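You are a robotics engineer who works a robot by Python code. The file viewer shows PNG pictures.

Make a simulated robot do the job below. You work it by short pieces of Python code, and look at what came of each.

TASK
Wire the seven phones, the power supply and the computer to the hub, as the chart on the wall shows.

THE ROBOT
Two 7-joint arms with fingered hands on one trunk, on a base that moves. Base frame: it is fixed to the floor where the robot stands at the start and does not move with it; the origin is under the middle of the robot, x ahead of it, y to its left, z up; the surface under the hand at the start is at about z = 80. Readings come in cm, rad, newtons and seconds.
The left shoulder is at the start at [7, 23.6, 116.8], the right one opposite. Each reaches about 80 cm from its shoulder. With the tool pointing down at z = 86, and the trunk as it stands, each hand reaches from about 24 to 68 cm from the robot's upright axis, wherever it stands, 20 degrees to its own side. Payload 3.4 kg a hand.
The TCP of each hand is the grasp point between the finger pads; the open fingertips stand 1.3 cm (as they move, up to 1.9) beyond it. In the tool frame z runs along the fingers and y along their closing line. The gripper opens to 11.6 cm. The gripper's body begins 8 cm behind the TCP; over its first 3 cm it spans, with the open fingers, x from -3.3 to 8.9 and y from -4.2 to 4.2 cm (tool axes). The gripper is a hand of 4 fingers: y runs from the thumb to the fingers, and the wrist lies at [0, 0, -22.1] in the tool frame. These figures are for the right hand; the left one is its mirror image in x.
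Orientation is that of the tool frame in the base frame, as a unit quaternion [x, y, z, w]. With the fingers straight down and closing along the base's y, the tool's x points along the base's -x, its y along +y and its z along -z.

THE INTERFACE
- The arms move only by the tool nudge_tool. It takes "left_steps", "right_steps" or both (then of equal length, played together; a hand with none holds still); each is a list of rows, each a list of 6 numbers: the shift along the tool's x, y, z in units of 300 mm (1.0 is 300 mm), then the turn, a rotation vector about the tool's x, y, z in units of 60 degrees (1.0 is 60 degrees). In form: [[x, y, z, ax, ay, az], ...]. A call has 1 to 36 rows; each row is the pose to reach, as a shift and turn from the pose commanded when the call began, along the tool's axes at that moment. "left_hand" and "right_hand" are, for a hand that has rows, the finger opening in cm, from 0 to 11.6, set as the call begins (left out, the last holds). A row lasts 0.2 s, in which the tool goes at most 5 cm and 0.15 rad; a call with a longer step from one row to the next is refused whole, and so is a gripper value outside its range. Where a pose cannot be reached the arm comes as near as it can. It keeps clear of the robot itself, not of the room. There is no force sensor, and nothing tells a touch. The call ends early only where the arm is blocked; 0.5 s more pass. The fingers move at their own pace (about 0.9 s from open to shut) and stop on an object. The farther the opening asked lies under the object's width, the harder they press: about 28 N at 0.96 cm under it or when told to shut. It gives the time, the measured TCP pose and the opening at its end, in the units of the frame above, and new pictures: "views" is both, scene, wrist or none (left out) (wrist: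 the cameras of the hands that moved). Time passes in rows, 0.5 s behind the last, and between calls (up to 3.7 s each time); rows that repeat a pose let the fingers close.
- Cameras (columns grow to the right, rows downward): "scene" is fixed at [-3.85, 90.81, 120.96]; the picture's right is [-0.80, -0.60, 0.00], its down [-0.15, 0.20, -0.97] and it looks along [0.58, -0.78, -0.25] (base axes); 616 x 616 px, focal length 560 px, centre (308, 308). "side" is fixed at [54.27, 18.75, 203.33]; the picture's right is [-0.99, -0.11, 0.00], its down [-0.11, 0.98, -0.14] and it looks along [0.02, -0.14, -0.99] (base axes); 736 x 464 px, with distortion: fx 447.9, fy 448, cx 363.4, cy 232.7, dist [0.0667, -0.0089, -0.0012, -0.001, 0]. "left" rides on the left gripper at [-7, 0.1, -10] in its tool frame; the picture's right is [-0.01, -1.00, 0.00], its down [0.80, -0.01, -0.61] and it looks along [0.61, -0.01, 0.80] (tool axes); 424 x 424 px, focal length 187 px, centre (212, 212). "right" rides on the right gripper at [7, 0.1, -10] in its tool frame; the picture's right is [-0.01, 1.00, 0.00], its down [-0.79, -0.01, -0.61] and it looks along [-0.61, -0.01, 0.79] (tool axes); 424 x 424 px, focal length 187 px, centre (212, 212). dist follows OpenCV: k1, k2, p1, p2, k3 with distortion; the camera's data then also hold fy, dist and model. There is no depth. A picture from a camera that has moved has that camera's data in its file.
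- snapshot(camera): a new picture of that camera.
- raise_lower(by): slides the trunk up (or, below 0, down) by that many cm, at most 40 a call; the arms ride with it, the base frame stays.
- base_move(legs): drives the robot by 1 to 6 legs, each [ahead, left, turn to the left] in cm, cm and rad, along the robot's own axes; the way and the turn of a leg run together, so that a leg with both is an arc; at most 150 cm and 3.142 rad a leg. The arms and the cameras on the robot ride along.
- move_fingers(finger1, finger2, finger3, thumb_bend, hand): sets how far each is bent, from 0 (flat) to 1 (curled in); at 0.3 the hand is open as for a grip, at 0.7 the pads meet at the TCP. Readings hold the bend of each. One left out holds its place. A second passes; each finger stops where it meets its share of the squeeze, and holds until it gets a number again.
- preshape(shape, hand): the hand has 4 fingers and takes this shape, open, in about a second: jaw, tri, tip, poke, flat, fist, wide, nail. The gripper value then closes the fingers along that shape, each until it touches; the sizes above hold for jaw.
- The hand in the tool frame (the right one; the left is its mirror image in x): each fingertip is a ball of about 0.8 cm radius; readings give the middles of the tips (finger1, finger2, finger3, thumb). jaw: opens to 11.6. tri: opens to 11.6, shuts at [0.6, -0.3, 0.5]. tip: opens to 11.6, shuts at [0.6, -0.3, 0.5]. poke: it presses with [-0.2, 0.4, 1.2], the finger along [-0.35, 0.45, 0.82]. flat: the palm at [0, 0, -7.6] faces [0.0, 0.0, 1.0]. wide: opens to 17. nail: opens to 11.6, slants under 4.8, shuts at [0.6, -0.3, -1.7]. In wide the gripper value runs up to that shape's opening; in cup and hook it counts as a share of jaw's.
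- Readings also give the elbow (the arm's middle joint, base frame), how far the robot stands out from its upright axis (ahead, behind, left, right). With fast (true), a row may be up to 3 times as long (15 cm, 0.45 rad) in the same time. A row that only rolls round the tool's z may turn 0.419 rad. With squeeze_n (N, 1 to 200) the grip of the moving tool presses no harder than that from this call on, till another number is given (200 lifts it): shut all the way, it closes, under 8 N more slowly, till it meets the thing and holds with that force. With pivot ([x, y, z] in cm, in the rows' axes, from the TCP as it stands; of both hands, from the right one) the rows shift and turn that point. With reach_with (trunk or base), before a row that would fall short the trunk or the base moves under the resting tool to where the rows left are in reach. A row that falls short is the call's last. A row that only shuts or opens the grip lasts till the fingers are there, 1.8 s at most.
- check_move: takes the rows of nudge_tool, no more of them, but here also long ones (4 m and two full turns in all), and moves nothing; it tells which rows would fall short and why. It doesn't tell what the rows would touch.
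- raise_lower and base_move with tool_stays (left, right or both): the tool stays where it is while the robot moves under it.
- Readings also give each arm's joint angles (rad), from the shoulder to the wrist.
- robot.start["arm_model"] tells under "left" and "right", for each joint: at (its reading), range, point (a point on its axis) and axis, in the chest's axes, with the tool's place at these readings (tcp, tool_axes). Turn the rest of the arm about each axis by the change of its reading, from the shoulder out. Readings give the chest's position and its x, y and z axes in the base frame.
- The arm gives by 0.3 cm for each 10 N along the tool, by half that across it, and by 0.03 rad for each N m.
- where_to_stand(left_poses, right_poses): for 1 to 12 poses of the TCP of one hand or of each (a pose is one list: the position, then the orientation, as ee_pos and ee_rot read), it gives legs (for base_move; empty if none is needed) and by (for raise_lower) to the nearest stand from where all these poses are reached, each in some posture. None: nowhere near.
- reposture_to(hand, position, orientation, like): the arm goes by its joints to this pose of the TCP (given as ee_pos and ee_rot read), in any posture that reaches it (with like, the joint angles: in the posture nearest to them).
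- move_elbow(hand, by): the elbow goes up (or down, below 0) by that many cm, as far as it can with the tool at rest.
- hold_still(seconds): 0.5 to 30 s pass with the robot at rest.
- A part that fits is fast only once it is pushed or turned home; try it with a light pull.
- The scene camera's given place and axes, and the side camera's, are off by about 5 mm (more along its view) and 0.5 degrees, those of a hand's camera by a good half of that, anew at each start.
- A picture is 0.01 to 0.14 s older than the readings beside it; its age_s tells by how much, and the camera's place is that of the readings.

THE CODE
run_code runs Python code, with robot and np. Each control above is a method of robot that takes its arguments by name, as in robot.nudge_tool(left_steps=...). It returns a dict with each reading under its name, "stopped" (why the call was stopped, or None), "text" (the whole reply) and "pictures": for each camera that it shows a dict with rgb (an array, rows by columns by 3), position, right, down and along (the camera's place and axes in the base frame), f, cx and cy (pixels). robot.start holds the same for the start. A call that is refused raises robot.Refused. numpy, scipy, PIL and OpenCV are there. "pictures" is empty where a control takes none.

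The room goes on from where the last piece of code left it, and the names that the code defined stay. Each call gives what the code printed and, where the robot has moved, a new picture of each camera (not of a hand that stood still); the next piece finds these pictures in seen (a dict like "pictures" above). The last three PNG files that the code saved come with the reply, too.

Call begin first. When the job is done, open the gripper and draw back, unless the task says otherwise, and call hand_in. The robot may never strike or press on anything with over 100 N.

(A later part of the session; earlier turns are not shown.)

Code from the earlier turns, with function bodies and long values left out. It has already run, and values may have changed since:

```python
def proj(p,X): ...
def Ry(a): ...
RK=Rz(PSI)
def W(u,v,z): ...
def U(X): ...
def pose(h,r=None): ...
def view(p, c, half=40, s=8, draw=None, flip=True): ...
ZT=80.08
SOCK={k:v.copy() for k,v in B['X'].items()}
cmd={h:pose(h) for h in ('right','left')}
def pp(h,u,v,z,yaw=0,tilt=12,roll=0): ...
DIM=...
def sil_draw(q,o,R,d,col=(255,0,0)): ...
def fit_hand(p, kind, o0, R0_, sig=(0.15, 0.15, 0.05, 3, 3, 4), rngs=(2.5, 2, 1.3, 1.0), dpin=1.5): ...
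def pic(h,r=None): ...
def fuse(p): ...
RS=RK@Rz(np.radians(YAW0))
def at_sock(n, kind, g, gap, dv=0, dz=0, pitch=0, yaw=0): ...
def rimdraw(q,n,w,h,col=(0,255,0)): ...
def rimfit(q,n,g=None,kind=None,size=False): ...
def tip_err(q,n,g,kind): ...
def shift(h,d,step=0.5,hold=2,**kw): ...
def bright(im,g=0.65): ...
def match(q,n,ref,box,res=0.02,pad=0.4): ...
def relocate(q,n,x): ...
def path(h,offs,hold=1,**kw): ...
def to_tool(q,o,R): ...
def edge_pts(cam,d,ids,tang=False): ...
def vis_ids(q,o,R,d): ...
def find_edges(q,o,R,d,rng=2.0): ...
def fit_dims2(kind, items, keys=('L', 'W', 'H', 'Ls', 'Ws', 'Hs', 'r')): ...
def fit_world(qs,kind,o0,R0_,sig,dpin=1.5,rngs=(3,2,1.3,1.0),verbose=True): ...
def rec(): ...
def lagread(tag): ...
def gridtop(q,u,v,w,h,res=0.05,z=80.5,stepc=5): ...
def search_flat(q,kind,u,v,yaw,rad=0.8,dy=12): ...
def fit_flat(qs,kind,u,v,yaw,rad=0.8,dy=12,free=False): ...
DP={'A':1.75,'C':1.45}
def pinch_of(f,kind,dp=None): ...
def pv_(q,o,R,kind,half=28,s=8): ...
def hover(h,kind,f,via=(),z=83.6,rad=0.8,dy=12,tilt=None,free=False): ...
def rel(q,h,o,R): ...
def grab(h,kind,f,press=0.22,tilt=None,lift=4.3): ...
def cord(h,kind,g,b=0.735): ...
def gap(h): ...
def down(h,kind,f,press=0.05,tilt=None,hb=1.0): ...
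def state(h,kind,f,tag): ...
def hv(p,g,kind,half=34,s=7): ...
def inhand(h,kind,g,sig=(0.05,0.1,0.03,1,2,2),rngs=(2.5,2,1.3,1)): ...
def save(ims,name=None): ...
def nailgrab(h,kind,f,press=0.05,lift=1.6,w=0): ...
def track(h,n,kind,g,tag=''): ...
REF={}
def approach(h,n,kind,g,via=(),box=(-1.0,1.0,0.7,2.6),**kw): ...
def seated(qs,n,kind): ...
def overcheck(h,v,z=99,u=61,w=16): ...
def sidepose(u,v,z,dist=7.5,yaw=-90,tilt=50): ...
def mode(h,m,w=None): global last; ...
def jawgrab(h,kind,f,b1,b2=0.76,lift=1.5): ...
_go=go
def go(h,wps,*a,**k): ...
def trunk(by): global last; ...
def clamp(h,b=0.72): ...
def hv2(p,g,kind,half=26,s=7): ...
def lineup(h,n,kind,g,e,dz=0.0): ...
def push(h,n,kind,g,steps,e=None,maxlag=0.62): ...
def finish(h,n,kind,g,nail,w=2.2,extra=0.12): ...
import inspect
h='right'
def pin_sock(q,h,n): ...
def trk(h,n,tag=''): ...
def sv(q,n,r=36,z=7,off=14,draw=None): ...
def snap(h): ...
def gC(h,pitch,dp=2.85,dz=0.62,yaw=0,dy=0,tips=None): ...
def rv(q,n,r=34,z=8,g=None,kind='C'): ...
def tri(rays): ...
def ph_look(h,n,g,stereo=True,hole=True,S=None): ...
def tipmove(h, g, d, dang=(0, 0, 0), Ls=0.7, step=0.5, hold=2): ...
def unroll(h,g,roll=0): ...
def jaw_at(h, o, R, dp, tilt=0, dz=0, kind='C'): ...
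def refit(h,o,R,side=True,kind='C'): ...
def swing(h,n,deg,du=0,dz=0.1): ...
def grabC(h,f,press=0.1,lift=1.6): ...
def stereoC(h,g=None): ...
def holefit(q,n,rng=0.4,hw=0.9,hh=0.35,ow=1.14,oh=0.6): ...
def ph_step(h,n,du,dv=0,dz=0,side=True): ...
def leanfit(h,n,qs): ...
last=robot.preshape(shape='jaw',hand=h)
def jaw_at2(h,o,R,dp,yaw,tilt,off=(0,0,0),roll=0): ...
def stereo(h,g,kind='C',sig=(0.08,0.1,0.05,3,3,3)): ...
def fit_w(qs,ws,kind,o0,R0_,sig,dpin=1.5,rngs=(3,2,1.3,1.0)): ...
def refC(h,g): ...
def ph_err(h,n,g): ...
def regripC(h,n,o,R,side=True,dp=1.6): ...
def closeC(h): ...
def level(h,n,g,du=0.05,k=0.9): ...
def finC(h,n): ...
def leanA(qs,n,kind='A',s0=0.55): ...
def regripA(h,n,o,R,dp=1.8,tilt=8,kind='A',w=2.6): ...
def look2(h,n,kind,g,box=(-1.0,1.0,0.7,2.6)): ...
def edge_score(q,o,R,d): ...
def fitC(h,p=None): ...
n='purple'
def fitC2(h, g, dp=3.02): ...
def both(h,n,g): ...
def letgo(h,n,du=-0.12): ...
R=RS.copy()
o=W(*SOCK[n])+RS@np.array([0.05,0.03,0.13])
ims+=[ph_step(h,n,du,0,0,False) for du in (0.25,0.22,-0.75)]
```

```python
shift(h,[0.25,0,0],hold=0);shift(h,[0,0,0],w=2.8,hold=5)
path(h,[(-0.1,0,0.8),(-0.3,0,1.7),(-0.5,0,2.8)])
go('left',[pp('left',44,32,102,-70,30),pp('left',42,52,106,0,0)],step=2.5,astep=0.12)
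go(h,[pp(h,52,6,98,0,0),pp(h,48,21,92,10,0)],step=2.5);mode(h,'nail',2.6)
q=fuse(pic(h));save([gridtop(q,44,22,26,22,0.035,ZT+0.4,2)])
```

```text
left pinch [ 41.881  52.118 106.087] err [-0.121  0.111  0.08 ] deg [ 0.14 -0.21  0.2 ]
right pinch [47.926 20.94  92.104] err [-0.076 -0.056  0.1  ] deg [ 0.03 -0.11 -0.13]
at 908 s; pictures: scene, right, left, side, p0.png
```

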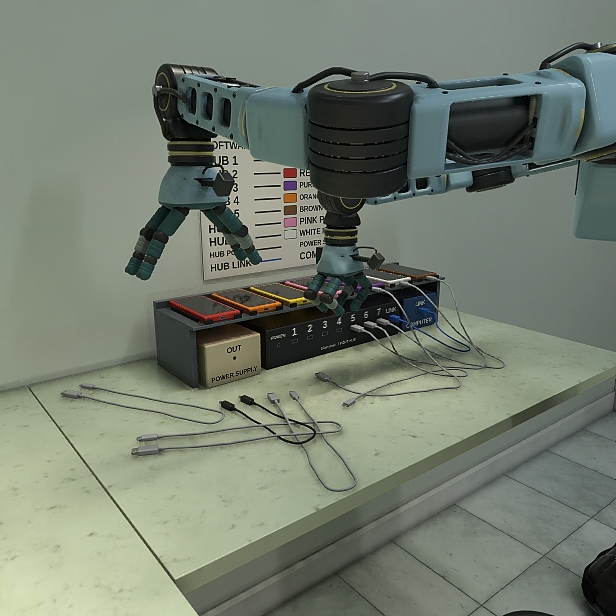

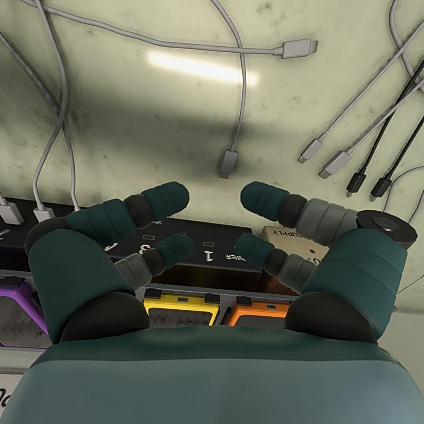

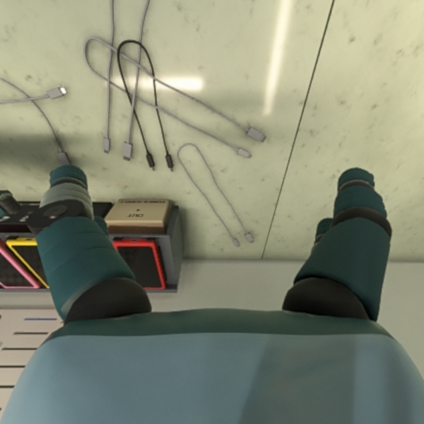

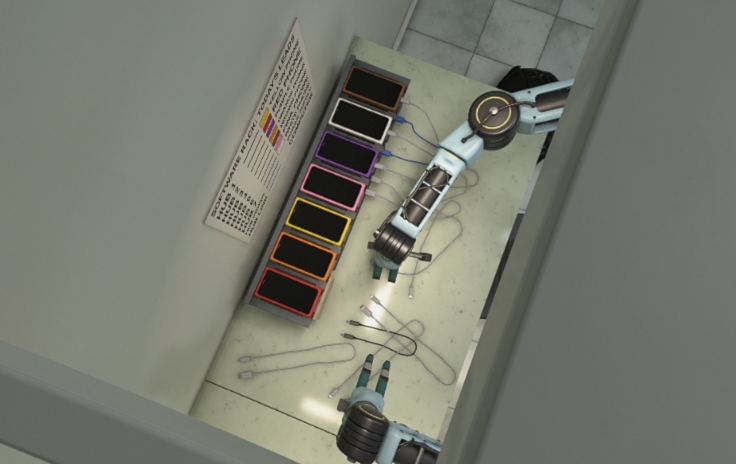

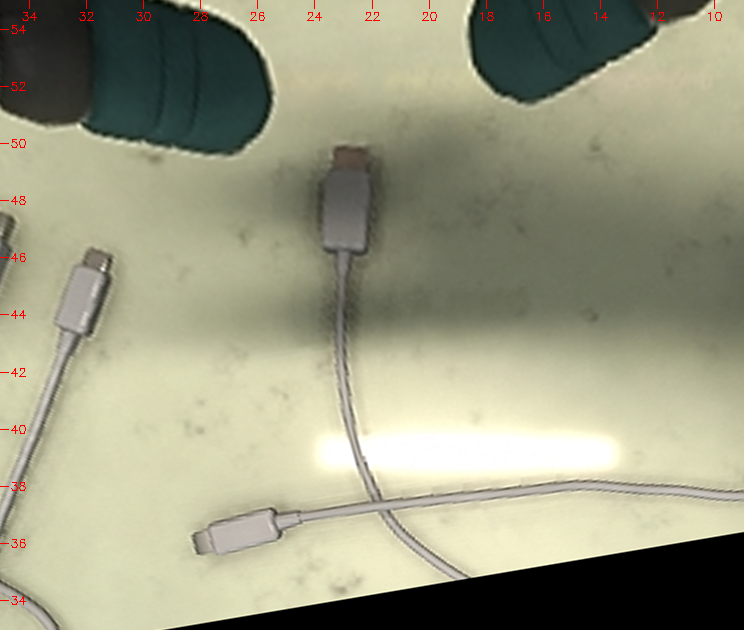

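```python
f,(o,R)=fit_flat([q],'A',48.95,22.8,-3,rad=0.3,dy=4);print(f)
f=hover(h,'A',f,z=83,tilt=0,rad=0.25,dy=3)
g,ims=nailgrab(h,'A',f,press=0.12);save(ims)
```

```text
[48.916 22.779 -6.992]
!! ["right hand out of reach, approached as far as the arm can: row 4 (row 4: the arm would meet the robot's body; short by 1.9 cm and 0.0 rad)"]
right pinch [47.075 22.95  86.818] err [-0.098 -0.056  3.81 ] deg [-0.1  -0.24  0.33]
Traceback (most recent call last):
  File "code181", line 2, in <module>
    f=hover(h,'A',f,z=83,tilt=0,rad=0.25,dy=3)
  File "code50", line 28, in hover
    r=go(h,list(via)+[pp(h,*pinch_of(f,kind),z+3.5,f[2],tilt),pp(h,*pinch_of(f,kind),z,f[2],tilt)],astep=0.14)
  File "code78", line 5, in go
    if r['bad']: raise RuntimeError('move fell short')
                 ^^^^^^^^^^^^^^^^^^^^^^^^^^^^^^^^^^^^^
RuntimeError: move fell short
at 910 s; pictures: scene, right, side
```

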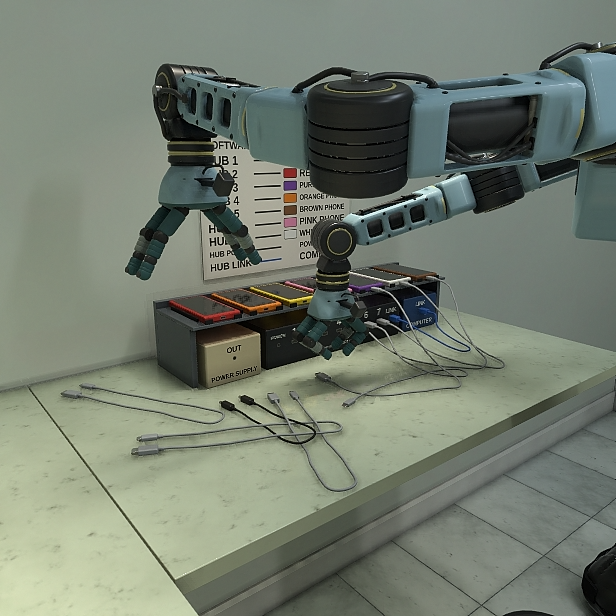

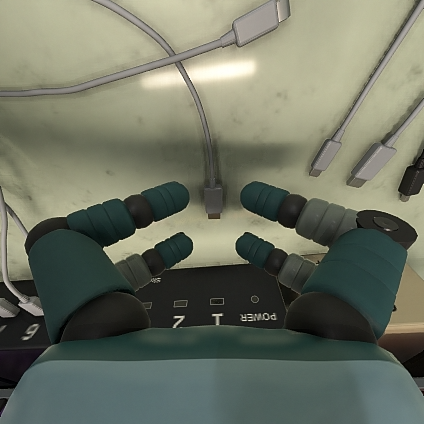

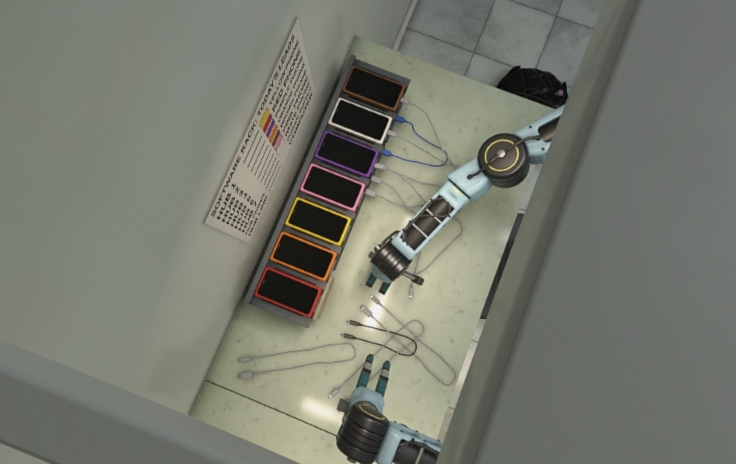

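```python
print([k for k in last.keys() if k not in('pictures','text')]);print(last['text'][-900:])
print('axis in rack',U(np.array([0,0,0.])));print(RK.round(3))
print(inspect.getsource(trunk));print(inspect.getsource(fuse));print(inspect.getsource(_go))
```

```text
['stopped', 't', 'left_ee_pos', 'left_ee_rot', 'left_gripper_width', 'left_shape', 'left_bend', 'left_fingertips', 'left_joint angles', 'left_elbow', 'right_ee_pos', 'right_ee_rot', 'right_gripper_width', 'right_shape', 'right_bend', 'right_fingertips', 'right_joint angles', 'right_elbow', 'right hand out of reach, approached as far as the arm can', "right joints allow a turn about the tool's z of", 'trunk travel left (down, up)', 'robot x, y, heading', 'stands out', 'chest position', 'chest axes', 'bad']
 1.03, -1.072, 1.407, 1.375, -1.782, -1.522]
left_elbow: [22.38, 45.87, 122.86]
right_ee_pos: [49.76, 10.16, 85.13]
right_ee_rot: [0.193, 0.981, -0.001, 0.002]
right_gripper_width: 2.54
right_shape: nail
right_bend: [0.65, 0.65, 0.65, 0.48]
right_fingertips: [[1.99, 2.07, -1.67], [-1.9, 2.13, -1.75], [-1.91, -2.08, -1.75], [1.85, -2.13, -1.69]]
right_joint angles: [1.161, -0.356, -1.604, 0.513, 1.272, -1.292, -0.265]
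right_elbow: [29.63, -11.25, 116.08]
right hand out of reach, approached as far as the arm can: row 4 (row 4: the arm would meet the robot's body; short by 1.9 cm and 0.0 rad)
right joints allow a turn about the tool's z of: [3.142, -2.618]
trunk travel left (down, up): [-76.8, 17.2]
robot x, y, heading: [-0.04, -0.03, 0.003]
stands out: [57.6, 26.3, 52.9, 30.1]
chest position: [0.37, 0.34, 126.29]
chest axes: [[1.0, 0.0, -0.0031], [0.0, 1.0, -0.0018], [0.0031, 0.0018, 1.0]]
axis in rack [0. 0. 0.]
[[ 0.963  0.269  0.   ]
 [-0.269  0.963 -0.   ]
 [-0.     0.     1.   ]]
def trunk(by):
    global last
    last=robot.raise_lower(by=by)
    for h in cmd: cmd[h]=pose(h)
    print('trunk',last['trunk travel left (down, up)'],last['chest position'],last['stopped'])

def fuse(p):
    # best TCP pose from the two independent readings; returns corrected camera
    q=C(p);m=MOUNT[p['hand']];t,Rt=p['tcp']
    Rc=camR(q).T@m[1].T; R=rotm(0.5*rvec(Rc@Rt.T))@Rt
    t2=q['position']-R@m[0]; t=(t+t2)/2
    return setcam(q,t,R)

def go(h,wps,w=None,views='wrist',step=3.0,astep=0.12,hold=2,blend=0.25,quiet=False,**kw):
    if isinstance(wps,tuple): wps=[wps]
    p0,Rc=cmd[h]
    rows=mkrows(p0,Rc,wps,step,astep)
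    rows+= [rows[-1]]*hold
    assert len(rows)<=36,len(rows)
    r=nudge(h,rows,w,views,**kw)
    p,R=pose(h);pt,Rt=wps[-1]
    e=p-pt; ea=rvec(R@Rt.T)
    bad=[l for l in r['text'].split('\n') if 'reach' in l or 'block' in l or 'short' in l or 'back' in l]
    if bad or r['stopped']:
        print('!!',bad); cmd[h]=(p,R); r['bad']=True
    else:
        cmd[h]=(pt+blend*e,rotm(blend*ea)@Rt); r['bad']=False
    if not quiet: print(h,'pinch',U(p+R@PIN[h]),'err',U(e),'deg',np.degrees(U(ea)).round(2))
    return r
at 910 s; pictures: none, as the robot has not moved
```

```python
go(h,[pp(h,44,18,92,0,0),pp(h,42,8,101,0,0)],step=2.5)
go('left',[pp('left',38,42,106,0,0)],step=2.5)
qb0=fuse(snap(h))
last=robot.base_move(legs=[[22*0.269,22*0.963,0]]);print(last['text'][:600]);print(last['robot x, y, heading'],last['chest position'])
for k in cmd: cmd[k]=pose(k)
trunk(-4)
shift(h,[0,0,0]);q=fuse(pic(h));print(U(q['tcp'][0]))
for n_ in ('1','2','3','4'):
    x,r2=rimfit(q,n_);print(n_,x.round(2),round(r2,2))
save([bright(view(q,proj(q,W(*SOCK['2']))[0],80,5,sum([rimdraw(q,n_,1.65,0.9) for n_ in '1234'],[])),.7)])
```

```text
right pinch [ 42.156   7.694 100.826] err [ 0.153 -0.302 -0.17 ] deg [ 0.1   0.13 -0.03]
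left pinch [ 37.863  42.079 106.147] err [-0.139  0.07   0.14 ] deg [ 0.26 -0.2   0.2 ]
t: 916.9
left_ee_pos: [52.0, 51.73, 106.39]
left_ee_rot: [0.991, -0.134, 0.002, 0.0]
left_gripper_width: 14.94
left_shape: fingers
left_bend: [0.12, 0.12, 0.12, 0.11]
left_fingertips: [[-1.9, 8.17, -0.38], [1.89, 8.22, -0.41], [1.9, -8.17, -0.43], [-1.95, -8.24, -0.3]]
left_joint angles: [1.236, 1.124, -1.086, 1.854, 1.478, -1.78, -1.155]
left_elbow: [26.8, 67.88, 122.78]
right_ee_pos: [46.9, 17.63, 98.94]
right_ee_rot: [0.135, 0.991, 0.0, -0.001]
right_gripper_width: 2.54
right_shape: nail
right_bend: [0.65, 0.65, 0.65, 0.48]
right_fingertips: [[1.99, 2.07, -1.67], [-1.9, 2.13, -1.75], [-1.91
[5.67, 21.11, 0.0] [6.22, 21.1, 126.07]
trunk [-72.7, 21.3] [6.26, 21.05, 122.09] None
[40.431 29.555 95.057]
1 [ 0.4  -0.04] 0.53
2 [ 0.74 -0.02] 0.59
3 [0. 0.] 0.2
4 [-0.71 -0.12] 0.25
at 919 s; pictures: scene, right, left, side, p1.png
```

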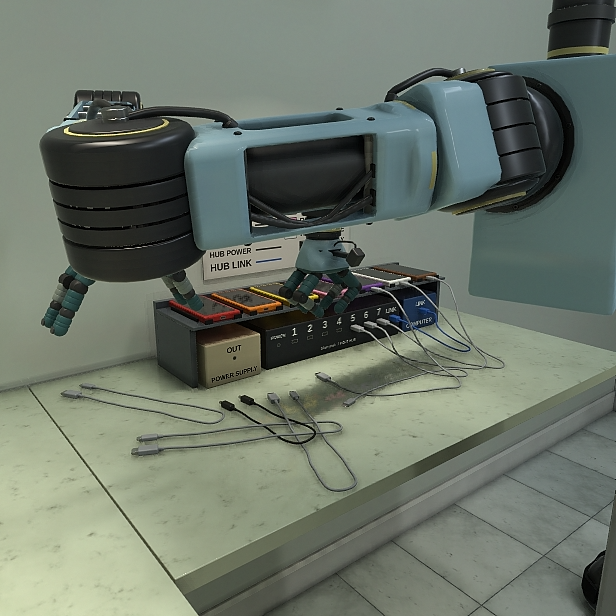

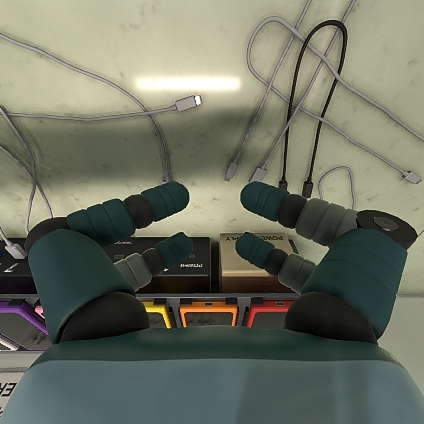

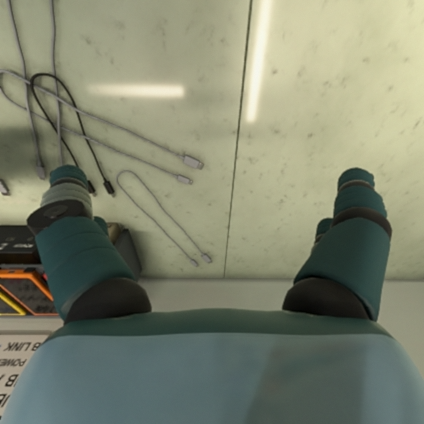

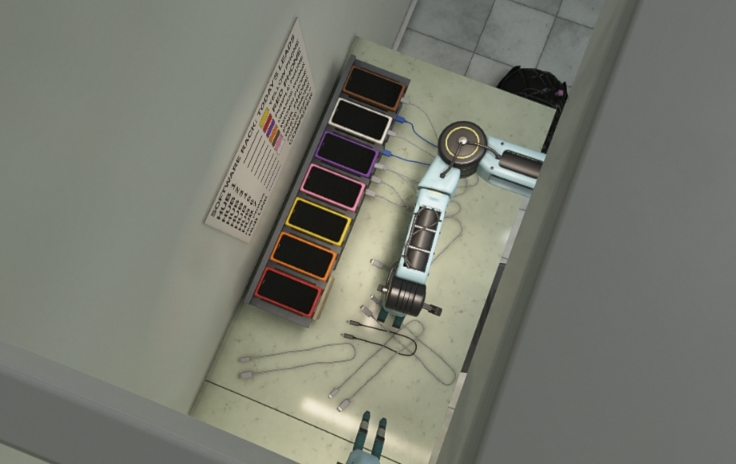

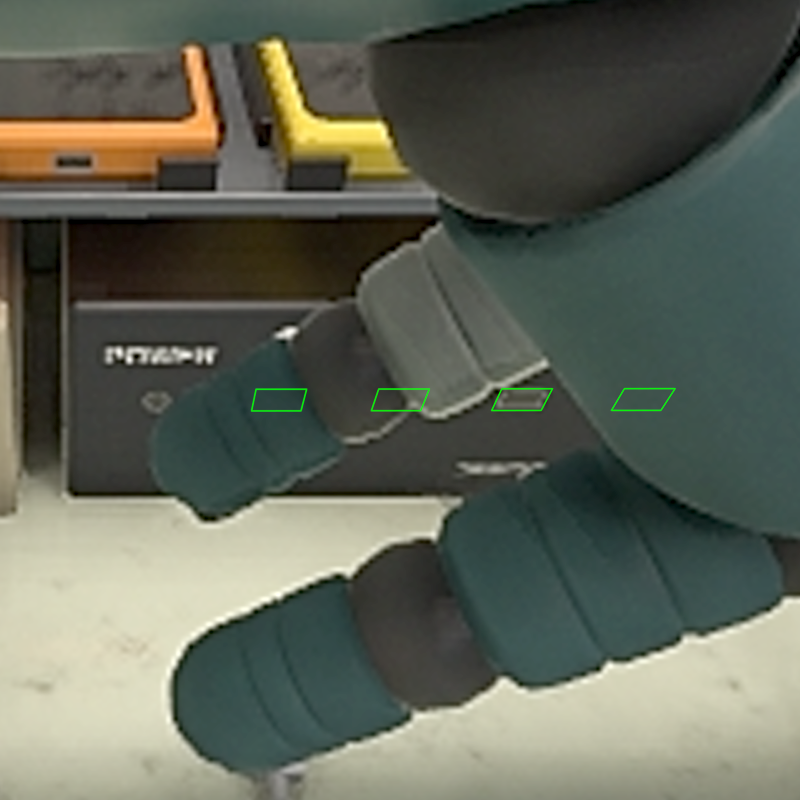

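```python
f=np.array([48.92,22.78,-5.])
f=hover(h,'A',f,via=[pp(h,46,24,91,-3,0)],z=83,tilt=0,rad=0.25,dy=3)
g,ims=nailgrab(h,'A',f,press=0.12);save(ims)
```

```text
right pinch [47.282 22.819 82.932] err [ 0.098 -0.118 -0.06 ] deg [0.09 0.24 0.21]
plug [48.94 22.7  -4.1 ] moved [ 0.02 -0.08  0.9 ]
pinch in plug frame [-1.72 -0.07  1.29] yaw -5.1
down [-1.66  0.03  0.33] read-cmd z 0.1
shut [ 1.43 -1.75 -1.49 -1.8 ] [ 0.66 -1.68 -0.57 -1.69]
in hand: shift [-0.062  0.067  0.154] roll,pitch,yaw [0.4 0.7 1. ] n 52 med px 0.1
  pinch in plug [-1.64 -0.07  0.27] gaps 1.32 -0.37 pitch in hand 0.6
at 926 s; pictures: scene, right, side, p2.png, p3.png
```

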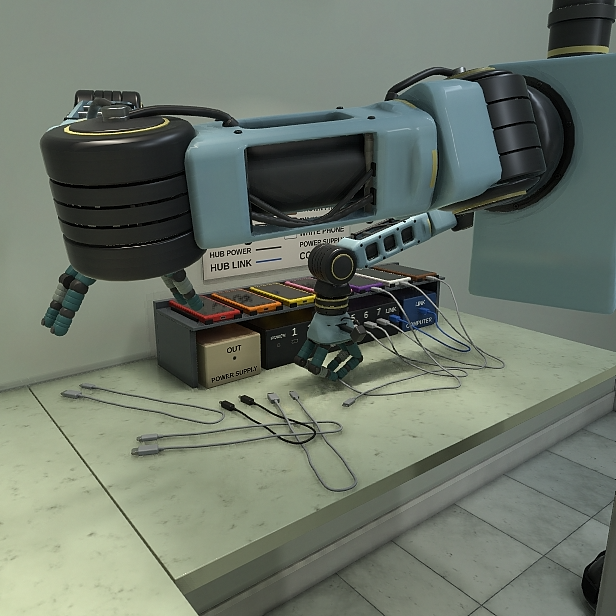

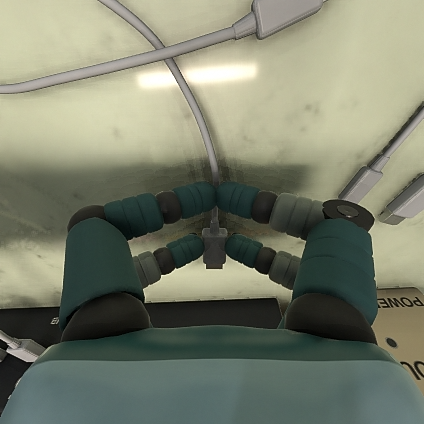

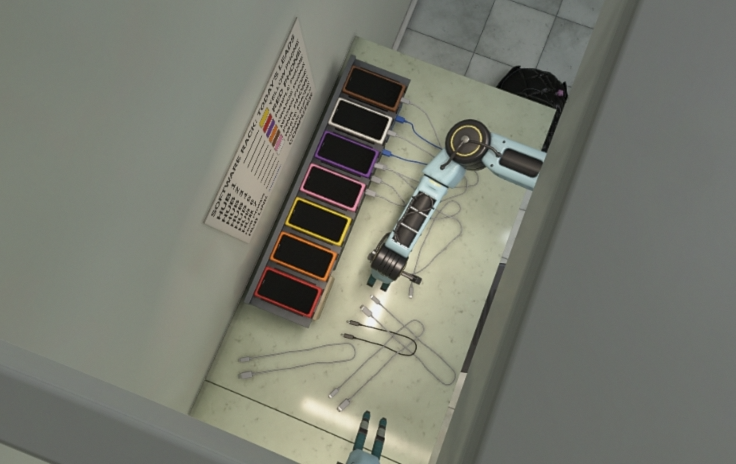

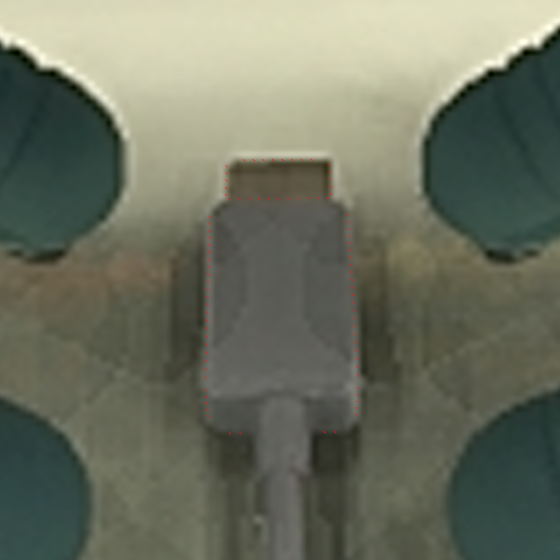

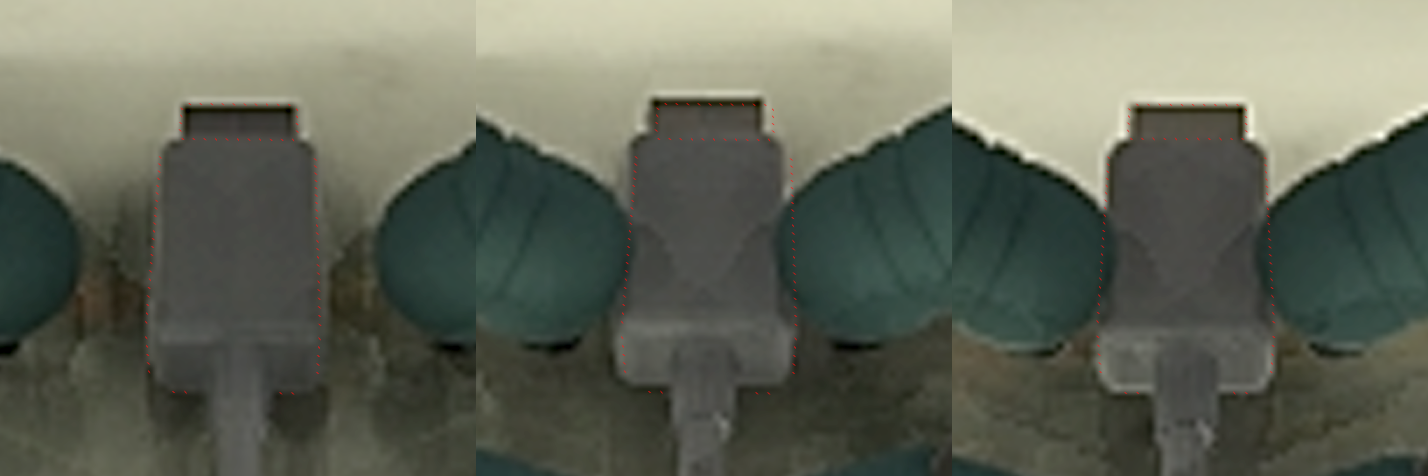

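```python
def approach2(h,n,kind,g,via=(),**kw):
    go(h,list(via)+[at_sock(n,kind,g,3,dz=0.3,**kw),at_sock(n,kind,g,1.3,**kw)],step=1.1,astep=0.08)
    p=pic(h);g=fit_hand(p,kind,*g,sig=(0.004,0.1,0.004,1,2,2),dpin=DP[kind],rngs=(2.5,2,1.3,1));t=p['tips'];print('  gaps',round(t[1,1]-t[2,1]-1.6,2),round(t[0,1]-t[3,1]-1.6,2),'pinch in plug',(g[1].T@((t[1]+t[2])/2-g[0])).round(2))
    e,im=look2(h,n,kind,g);return g,e,im
n='3'
g,e,im=approach2(h,n,'A',g,via=[pp(h,47,21,84,-5,0),pp(h,49,15,85.3,0,0)]);ims=[im]
e,im=lineup(h,n,'A',g,e,0.03);ims.append(im)
ims+=push(h,n,'A',g,(0.3,0.17),e);save(ims)
```

```text
right pinch [54.099 14.105 85.007] err [ 0.168  0.065 -0.019] deg [-0.03  0.1   0.26]
in hand: shift [-0.     0.003  0.   ] roll,pitch,yaw [0.2 0.  0.1] n 50 med px 0.08
  gaps 1.32 -0.37 pinch in plug [-1.64 -0.07  0.27]
 tip vs 3: seen [-1.16  0.1  -0.02] read [-1.12  0.11  0.03] cmd [-1.26  0.03 -0.01] ang [0.1 0.1 0.3] r2 0.82
gap tip seen [-0.68 -0.02  0.02] cmd [-0.7  -0.07  0.04] lag [-0.02 -0.05  0.02] m 0.99
gap tip seen [-0.17 -0.01 -0.05] cmd [-0.22 -0.06  0.05] lag [-0.05 -0.05  0.1 ] m 0.98
push tip seen [ 0.04 -0.02  0.  ] cmd [ 0.08 -0.05  0.05] lag [ 0.04 -0.03  0.05] m 0.96
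push tip seen [0.14 0.03 0.04] cmd [ 0.25 -0.05  0.05] lag [ 0.11 -0.08  0.01] m 0.96
at 938 s; pictures: scene, right, side, p4.png
```

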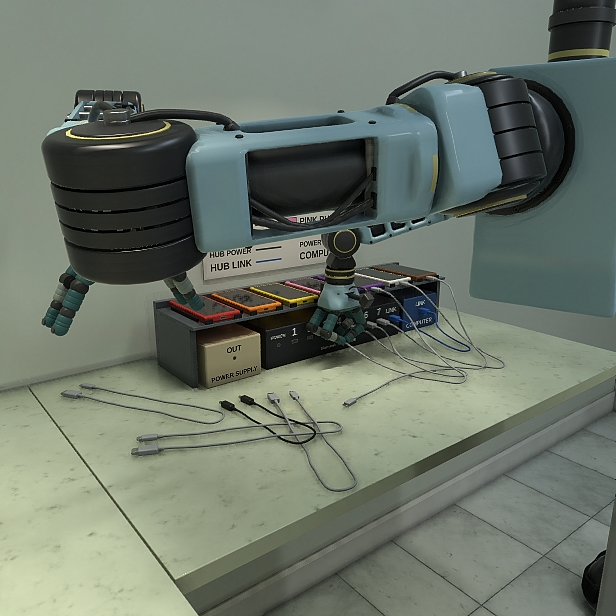

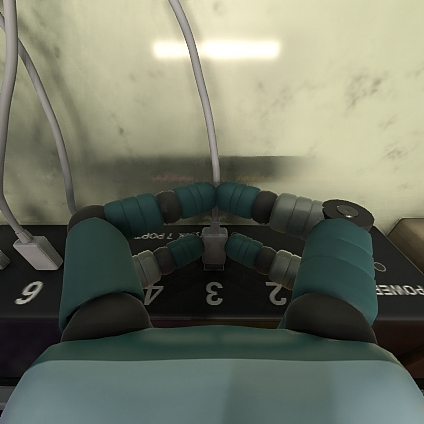

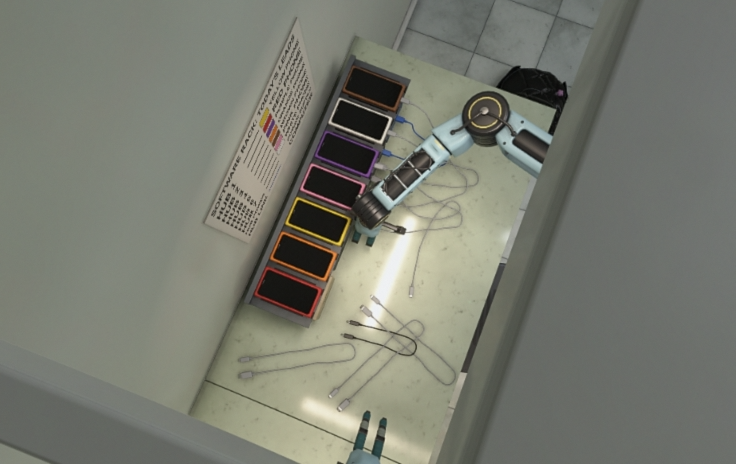

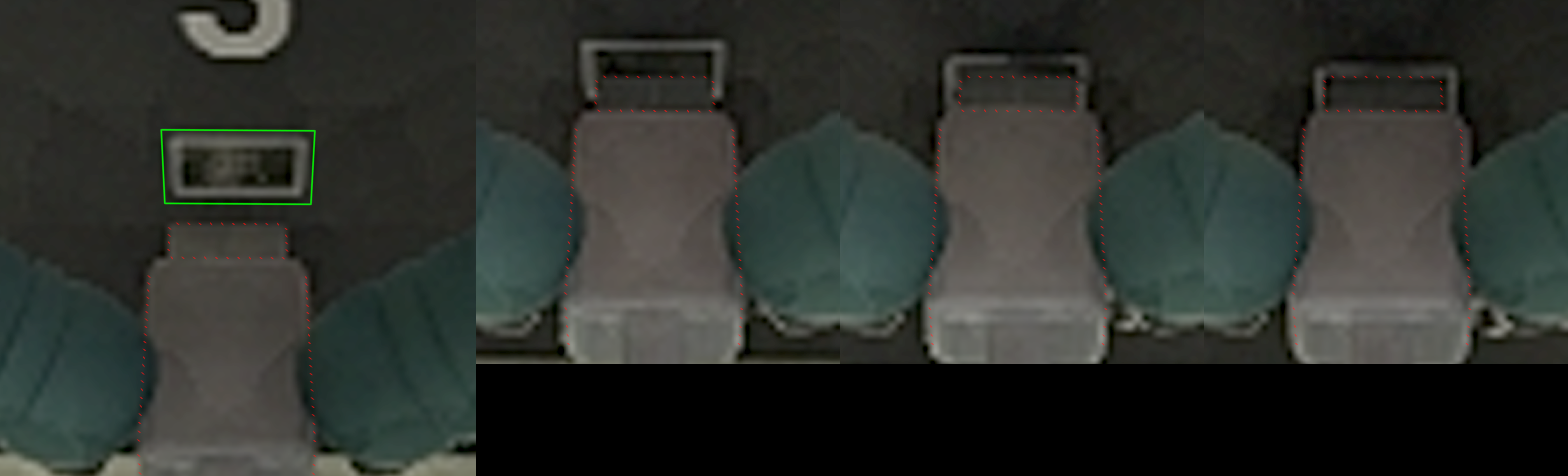

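```python
ims=push(h,n,'A',g,(0.16,0.14))
def parkA(h,n,g):
    shift(h,[-0.15,0,0],hold=0);shift(h,[0,0,0],w=2.6,hold=6)
    p,qa,e=track(h,n,'A',g,'open');path(h,[(-0.1,0,0.8),(-0.3,0,1.7),(-0.5,0,2.6)]);p,qb,e=track(h,n,'A',g,'up')
    c=W(*SOCK[n]);d=DIM['A'];R=RS@Ry(np.radians(-2))
    o,R=fit_world([qa,qb],'A',c-R[:,0]*0.58,R,(0.1,0.02,0.001,0.5,1.5,2),dpin=-0.58,rngs=(3,2,1.3,1));Rr=RS.T@R
    print('front',(RS.T@(o-c)).round(2),'pitch,yaw',np.degrees([np.arcsin(Rr[2,0]),np.arctan2(Rr[1,0],Rr[0,0])]).round(1))
    return o,R,[bright(view(q_,proj(q_,o-R[:,0])[0],30,7,sil_draw(q_,o,R,d)),.7) for q_ in (qa,qb)]
o,R,im=parkA(h,n,g);save(ims+im)
```

```text
push tip seen [ 0.23  0.02 -0.03] cmd [ 0.41 -0.05  0.05] lag [ 0.18 -0.07  0.09] m 0.96
push tip seen [ 0.3   0.01 -0.02] cmd [ 0.55 -0.05  0.05] lag [ 0.25 -0.06  0.07] m 0.96
open tip seen [0.43 0.   0.  ] cmd [ 0.4  -0.05  0.05] lag [-0.03 -0.05  0.05] m 0.96
up tip seen [-0.19  0.    2.59] cmd [-0.1  -0.05  2.65] lag [ 0.1  -0.05  0.06] m 0.96
fit: shift [-0.175  0.006  0.   ] roll,pitch,yaw [ 0.   7.7 -0.2] n [69, 71] med px 0.16
front [-0.75  0.01  0.05] pitch,yaw [-5.7 -0.2]
at 942 s; pictures: scene, right, side, p5.png
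```

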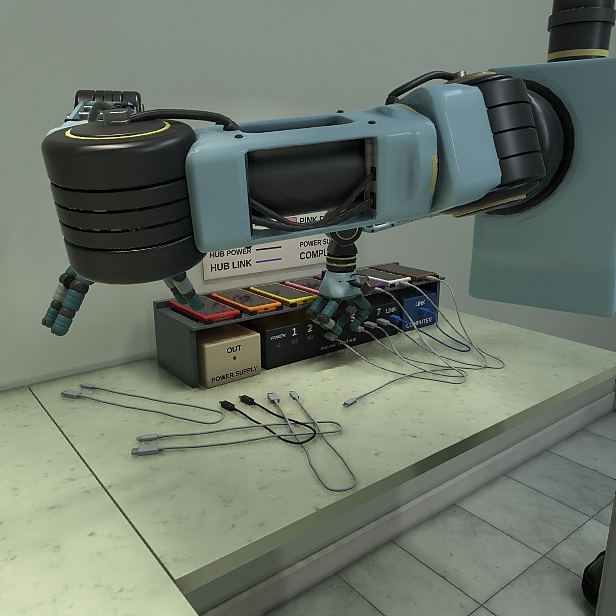

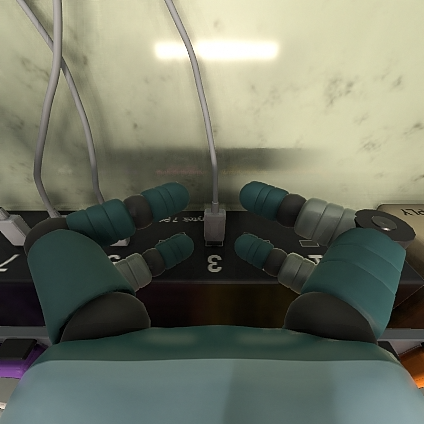

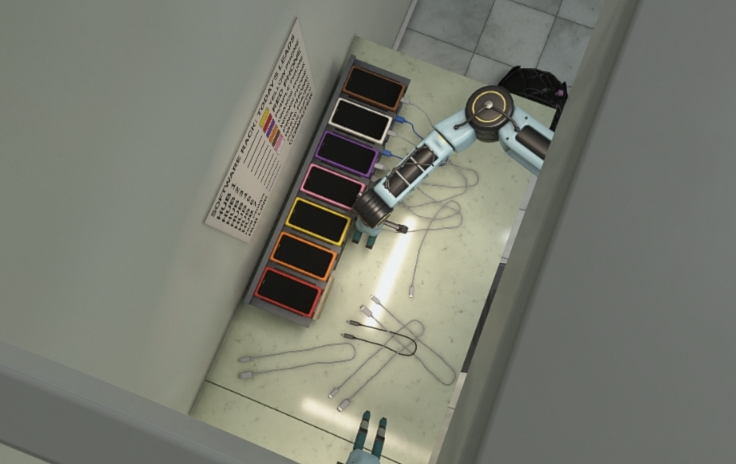

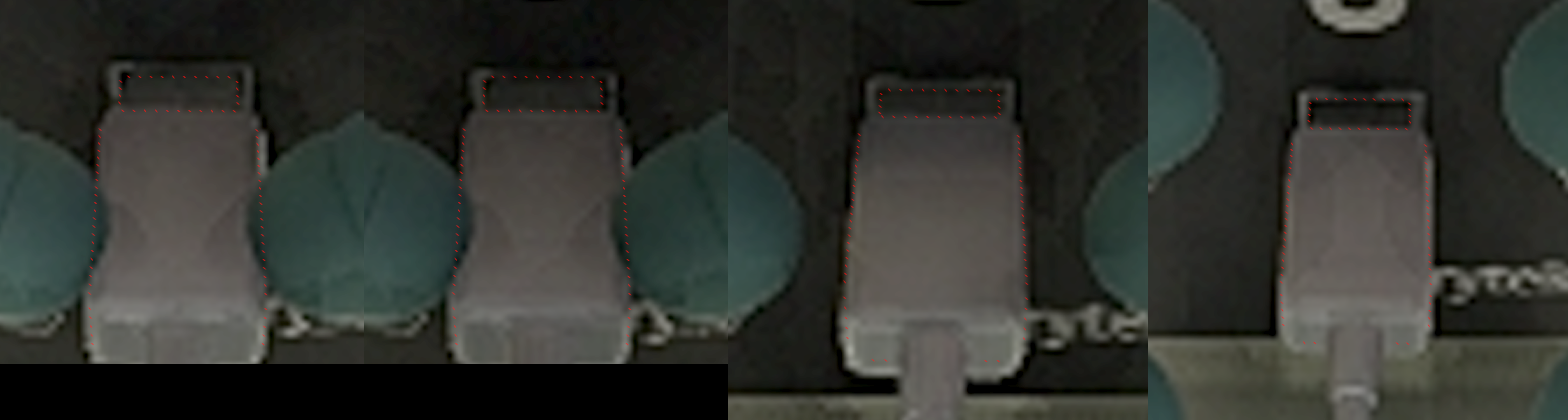

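```python
R=RS@Ry(np.radians(-1.5));o=W(*SOCK[n])-R[:,0]*0.67
g,e,ims=regripA(h,n,o,R)
def grip_in(h,n,o,R):
    closeC(h);p=pic(h);q=fuse(p);x,sc_=match(q,n,REF[n][0],REF[n][1]);q=relocate(q,n,x);g=to_tool(q,o,R);return g,hv(p,g,'A')
save(ims)
```

```text
pinch in plug [-1.86  0.05  0.84] 0.97
 pinch in plug [-1.67 -0.1  -0.05] 0.97
at 950 s; pictures: scene, right, side, p6.png
```

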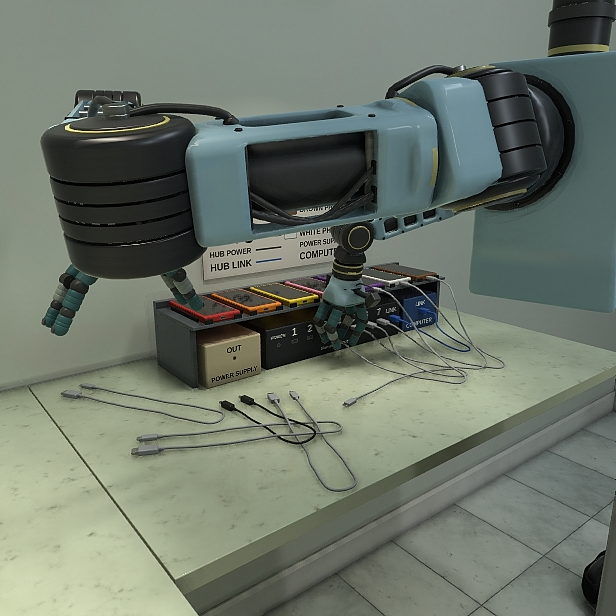

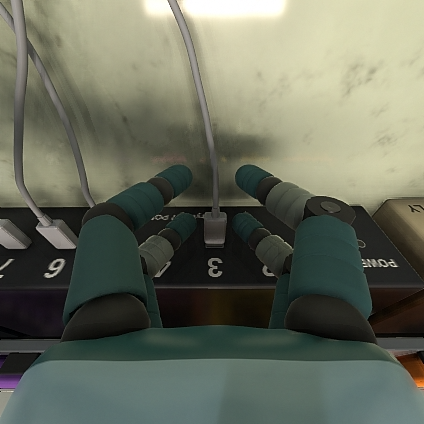

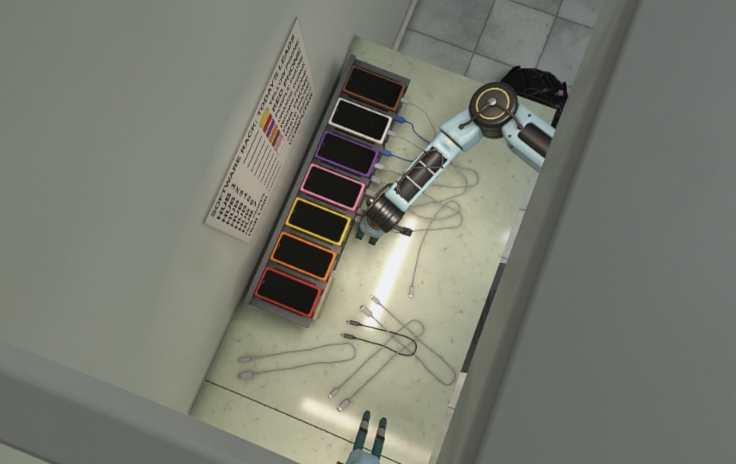

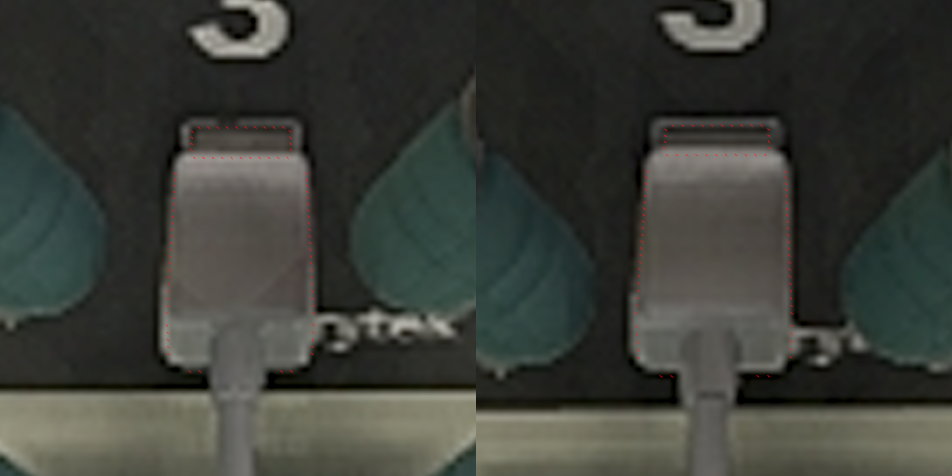

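```python
shift(h,[-0.1,0.1,0.03],hold=1)
g,im=grip_in(h,n,o,R)
save(push(h,n,'A',g,(0.3,0.22,0.2,0.16,0.14)))
```

```text
gaps 1.1 -0.14
push tip seen [ 0.31  0.02 -0.01] cmd [ 0.45  0.03 -0.  ] lag [0.14 0.01 0.  ] m 0.97
push tip seen [ 0.42  0.05 -0.06] cmd [ 0.67  0.03 -0.  ] lag [ 0.26 -0.02  0.05] m 0.97
push tip seen [ 0.45  0.07 -0.01] cmd [ 0.87  0.03 -0.  ] lag [ 0.42 -0.04  0.01] m 0.97
push tip seen [ 0.77  0.06 -0.04] cmd [ 1.03  0.03 -0.  ] lag [ 0.27 -0.03  0.04] m 0.97
push tip seen [ 0.89  0.06 -0.02] cmd [ 1.17  0.03 -0.  ] lag [ 0.28 -0.03  0.02] m 0.97
at 957 s; pictures: scene, right, side, p0.png
```

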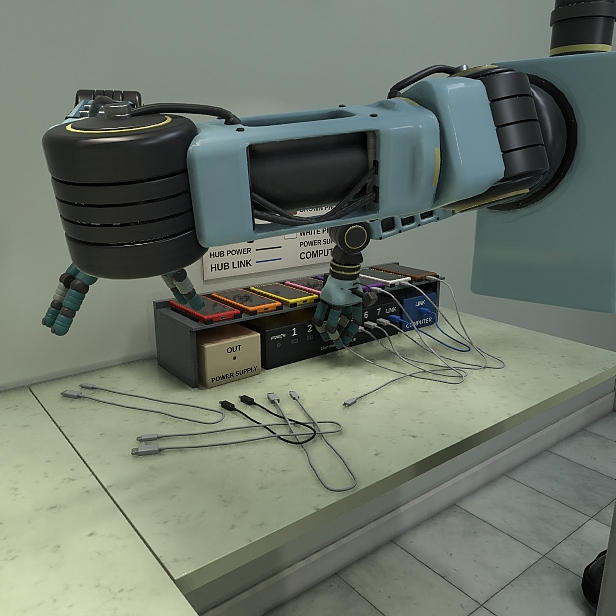

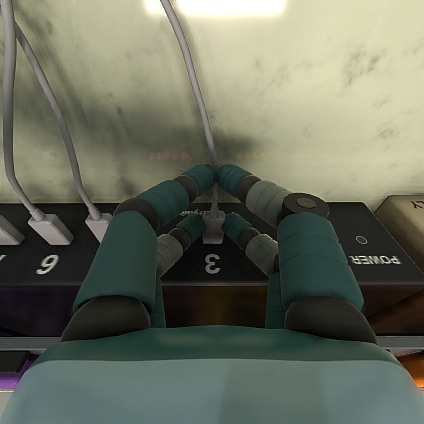

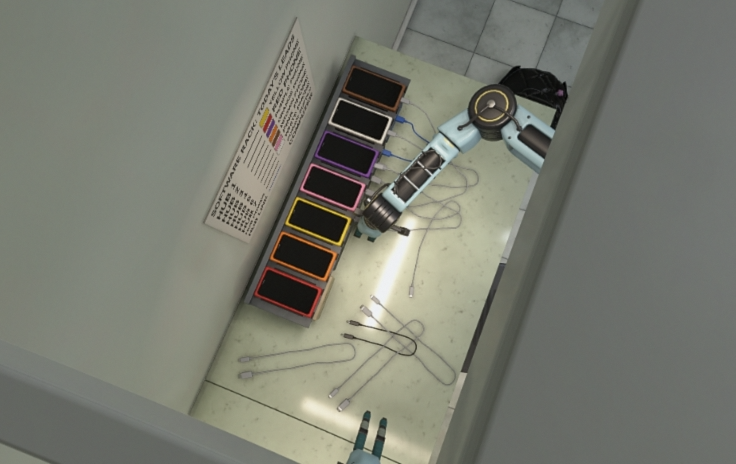

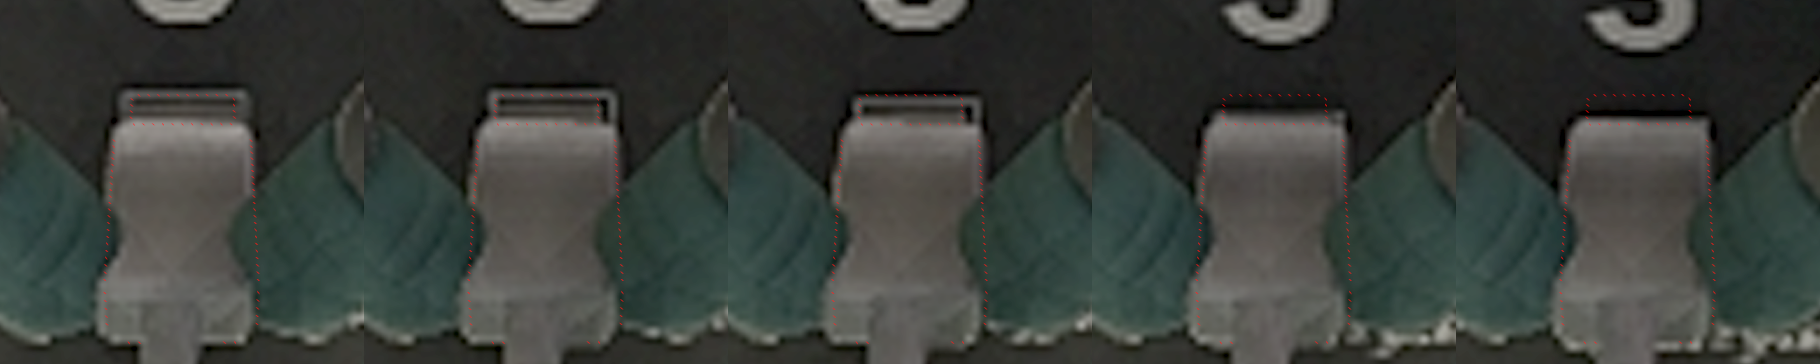

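```python
def home(h,n,kind,g,maxn=4,target=0.46):
    ims=[]
    for k in range(maxn):
        shift(h,[0.13,0,0],step=0.25,hold=1);p,q,e=track(h,n,kind,g,'home')
        g2=fit_hand(p,kind,*g,sig=(0.2,0.1,0.002,0.5,0.5,1),dpin=1.6);e2,_=tip_err(q,n,g2,kind);print('     real depth',e2[0].round(2));ims.append(hv2(p,g,kind))
        if tip_err({'tcp':cmd[h]},n,g,kind)[0][0]-e[0]>target:break
    return ims
save(home(h,n,'A',g))
```

```text
home tip seen [ 0.91  0.05 -0.05] cmd [ 1.3   0.03 -0.  ] lag [ 0.39 -0.02  0.05] m 0.96
in hand: shift [-0.041  0.042  0.   ] roll,pitch,yaw [ 0.  -4.4 -1.4] n 40 med px 0.19
     real depth 0.85
home tip seen [0.92 0.03 0.  ] cmd [ 1.43  0.03 -0.  ] lag [ 0.51  0.01 -0.01] m 0.96
in hand: shift [-0.139  0.048  0.   ] roll,pitch,yaw [ 0.  -4.4 -1.1] n 41 med px 0.21
     real depth 0.77
at 958 s; pictures: scene, side, p1.png
```

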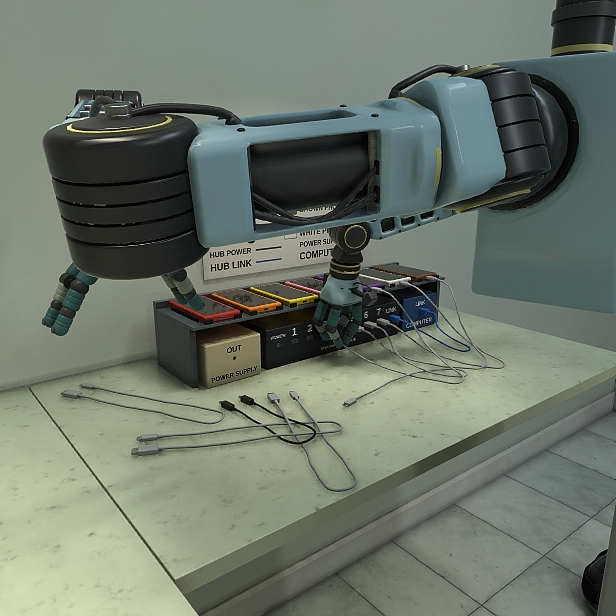

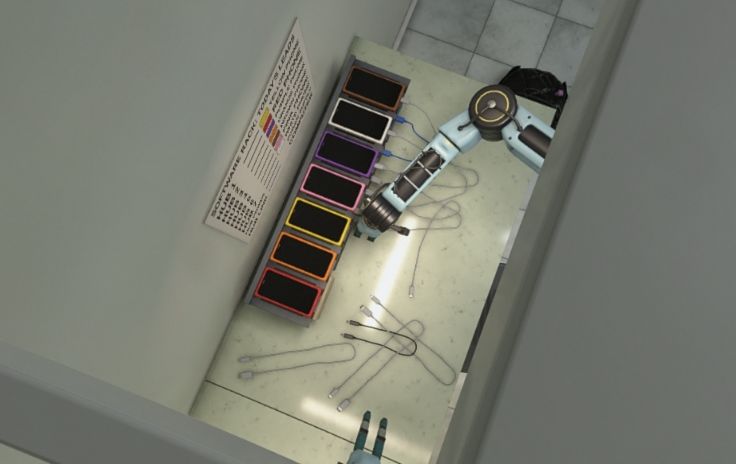

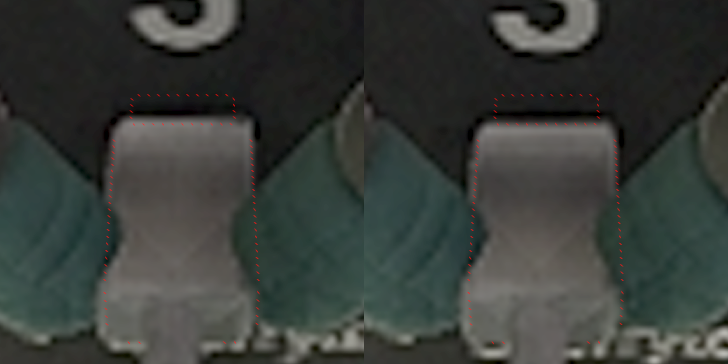

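```python
save(finish(h,n,'A',g,True,w=2.3,extra=0.0))
go(h,[pp(h,50,16,92,0,0),pp(h,44,37,90,0,0)],step=2.5,w=10);q=fuse(pic(h));save([gridtop(q,37,37,20,18,0.022,ZT+0.3,2)])
```

```text
home? tip seen [0.95 0.   0.04] cmd [ 1.43  0.03 -0.  ] lag [ 0.48  0.03 -0.05] m 0.97
pull  tip seen [0.91 0.01 0.  ] cmd [ 0.73  0.03 -0.  ] lag [-0.18  0.02 -0.  ] m 0.97
open  tip seen [0.96 0.07 0.03] cmd [ 0.88  0.03 -0.  ] lag [-0.08 -0.04 -0.04] m 0.97
up    tip seen [0.1  0.08 2.56] cmd [0.08 0.03 2.6 ] lag [-0.02 -0.05  0.04] m 0.95
fit: shift [-0.365  0.024  0.243] roll,pitch,yaw [ 0.2  1.8 -0. ] n [67, 67] med px 0.13
body front from face [-0.37  0.02  0.24]
right pinch [44.064 37.073 89.954] err [ 0.063  0.074 -0.05 ] deg [-0.1  -0.13 -0.03]
at 967 s; pictures: scene, right, side, p2.png, p3.png
```

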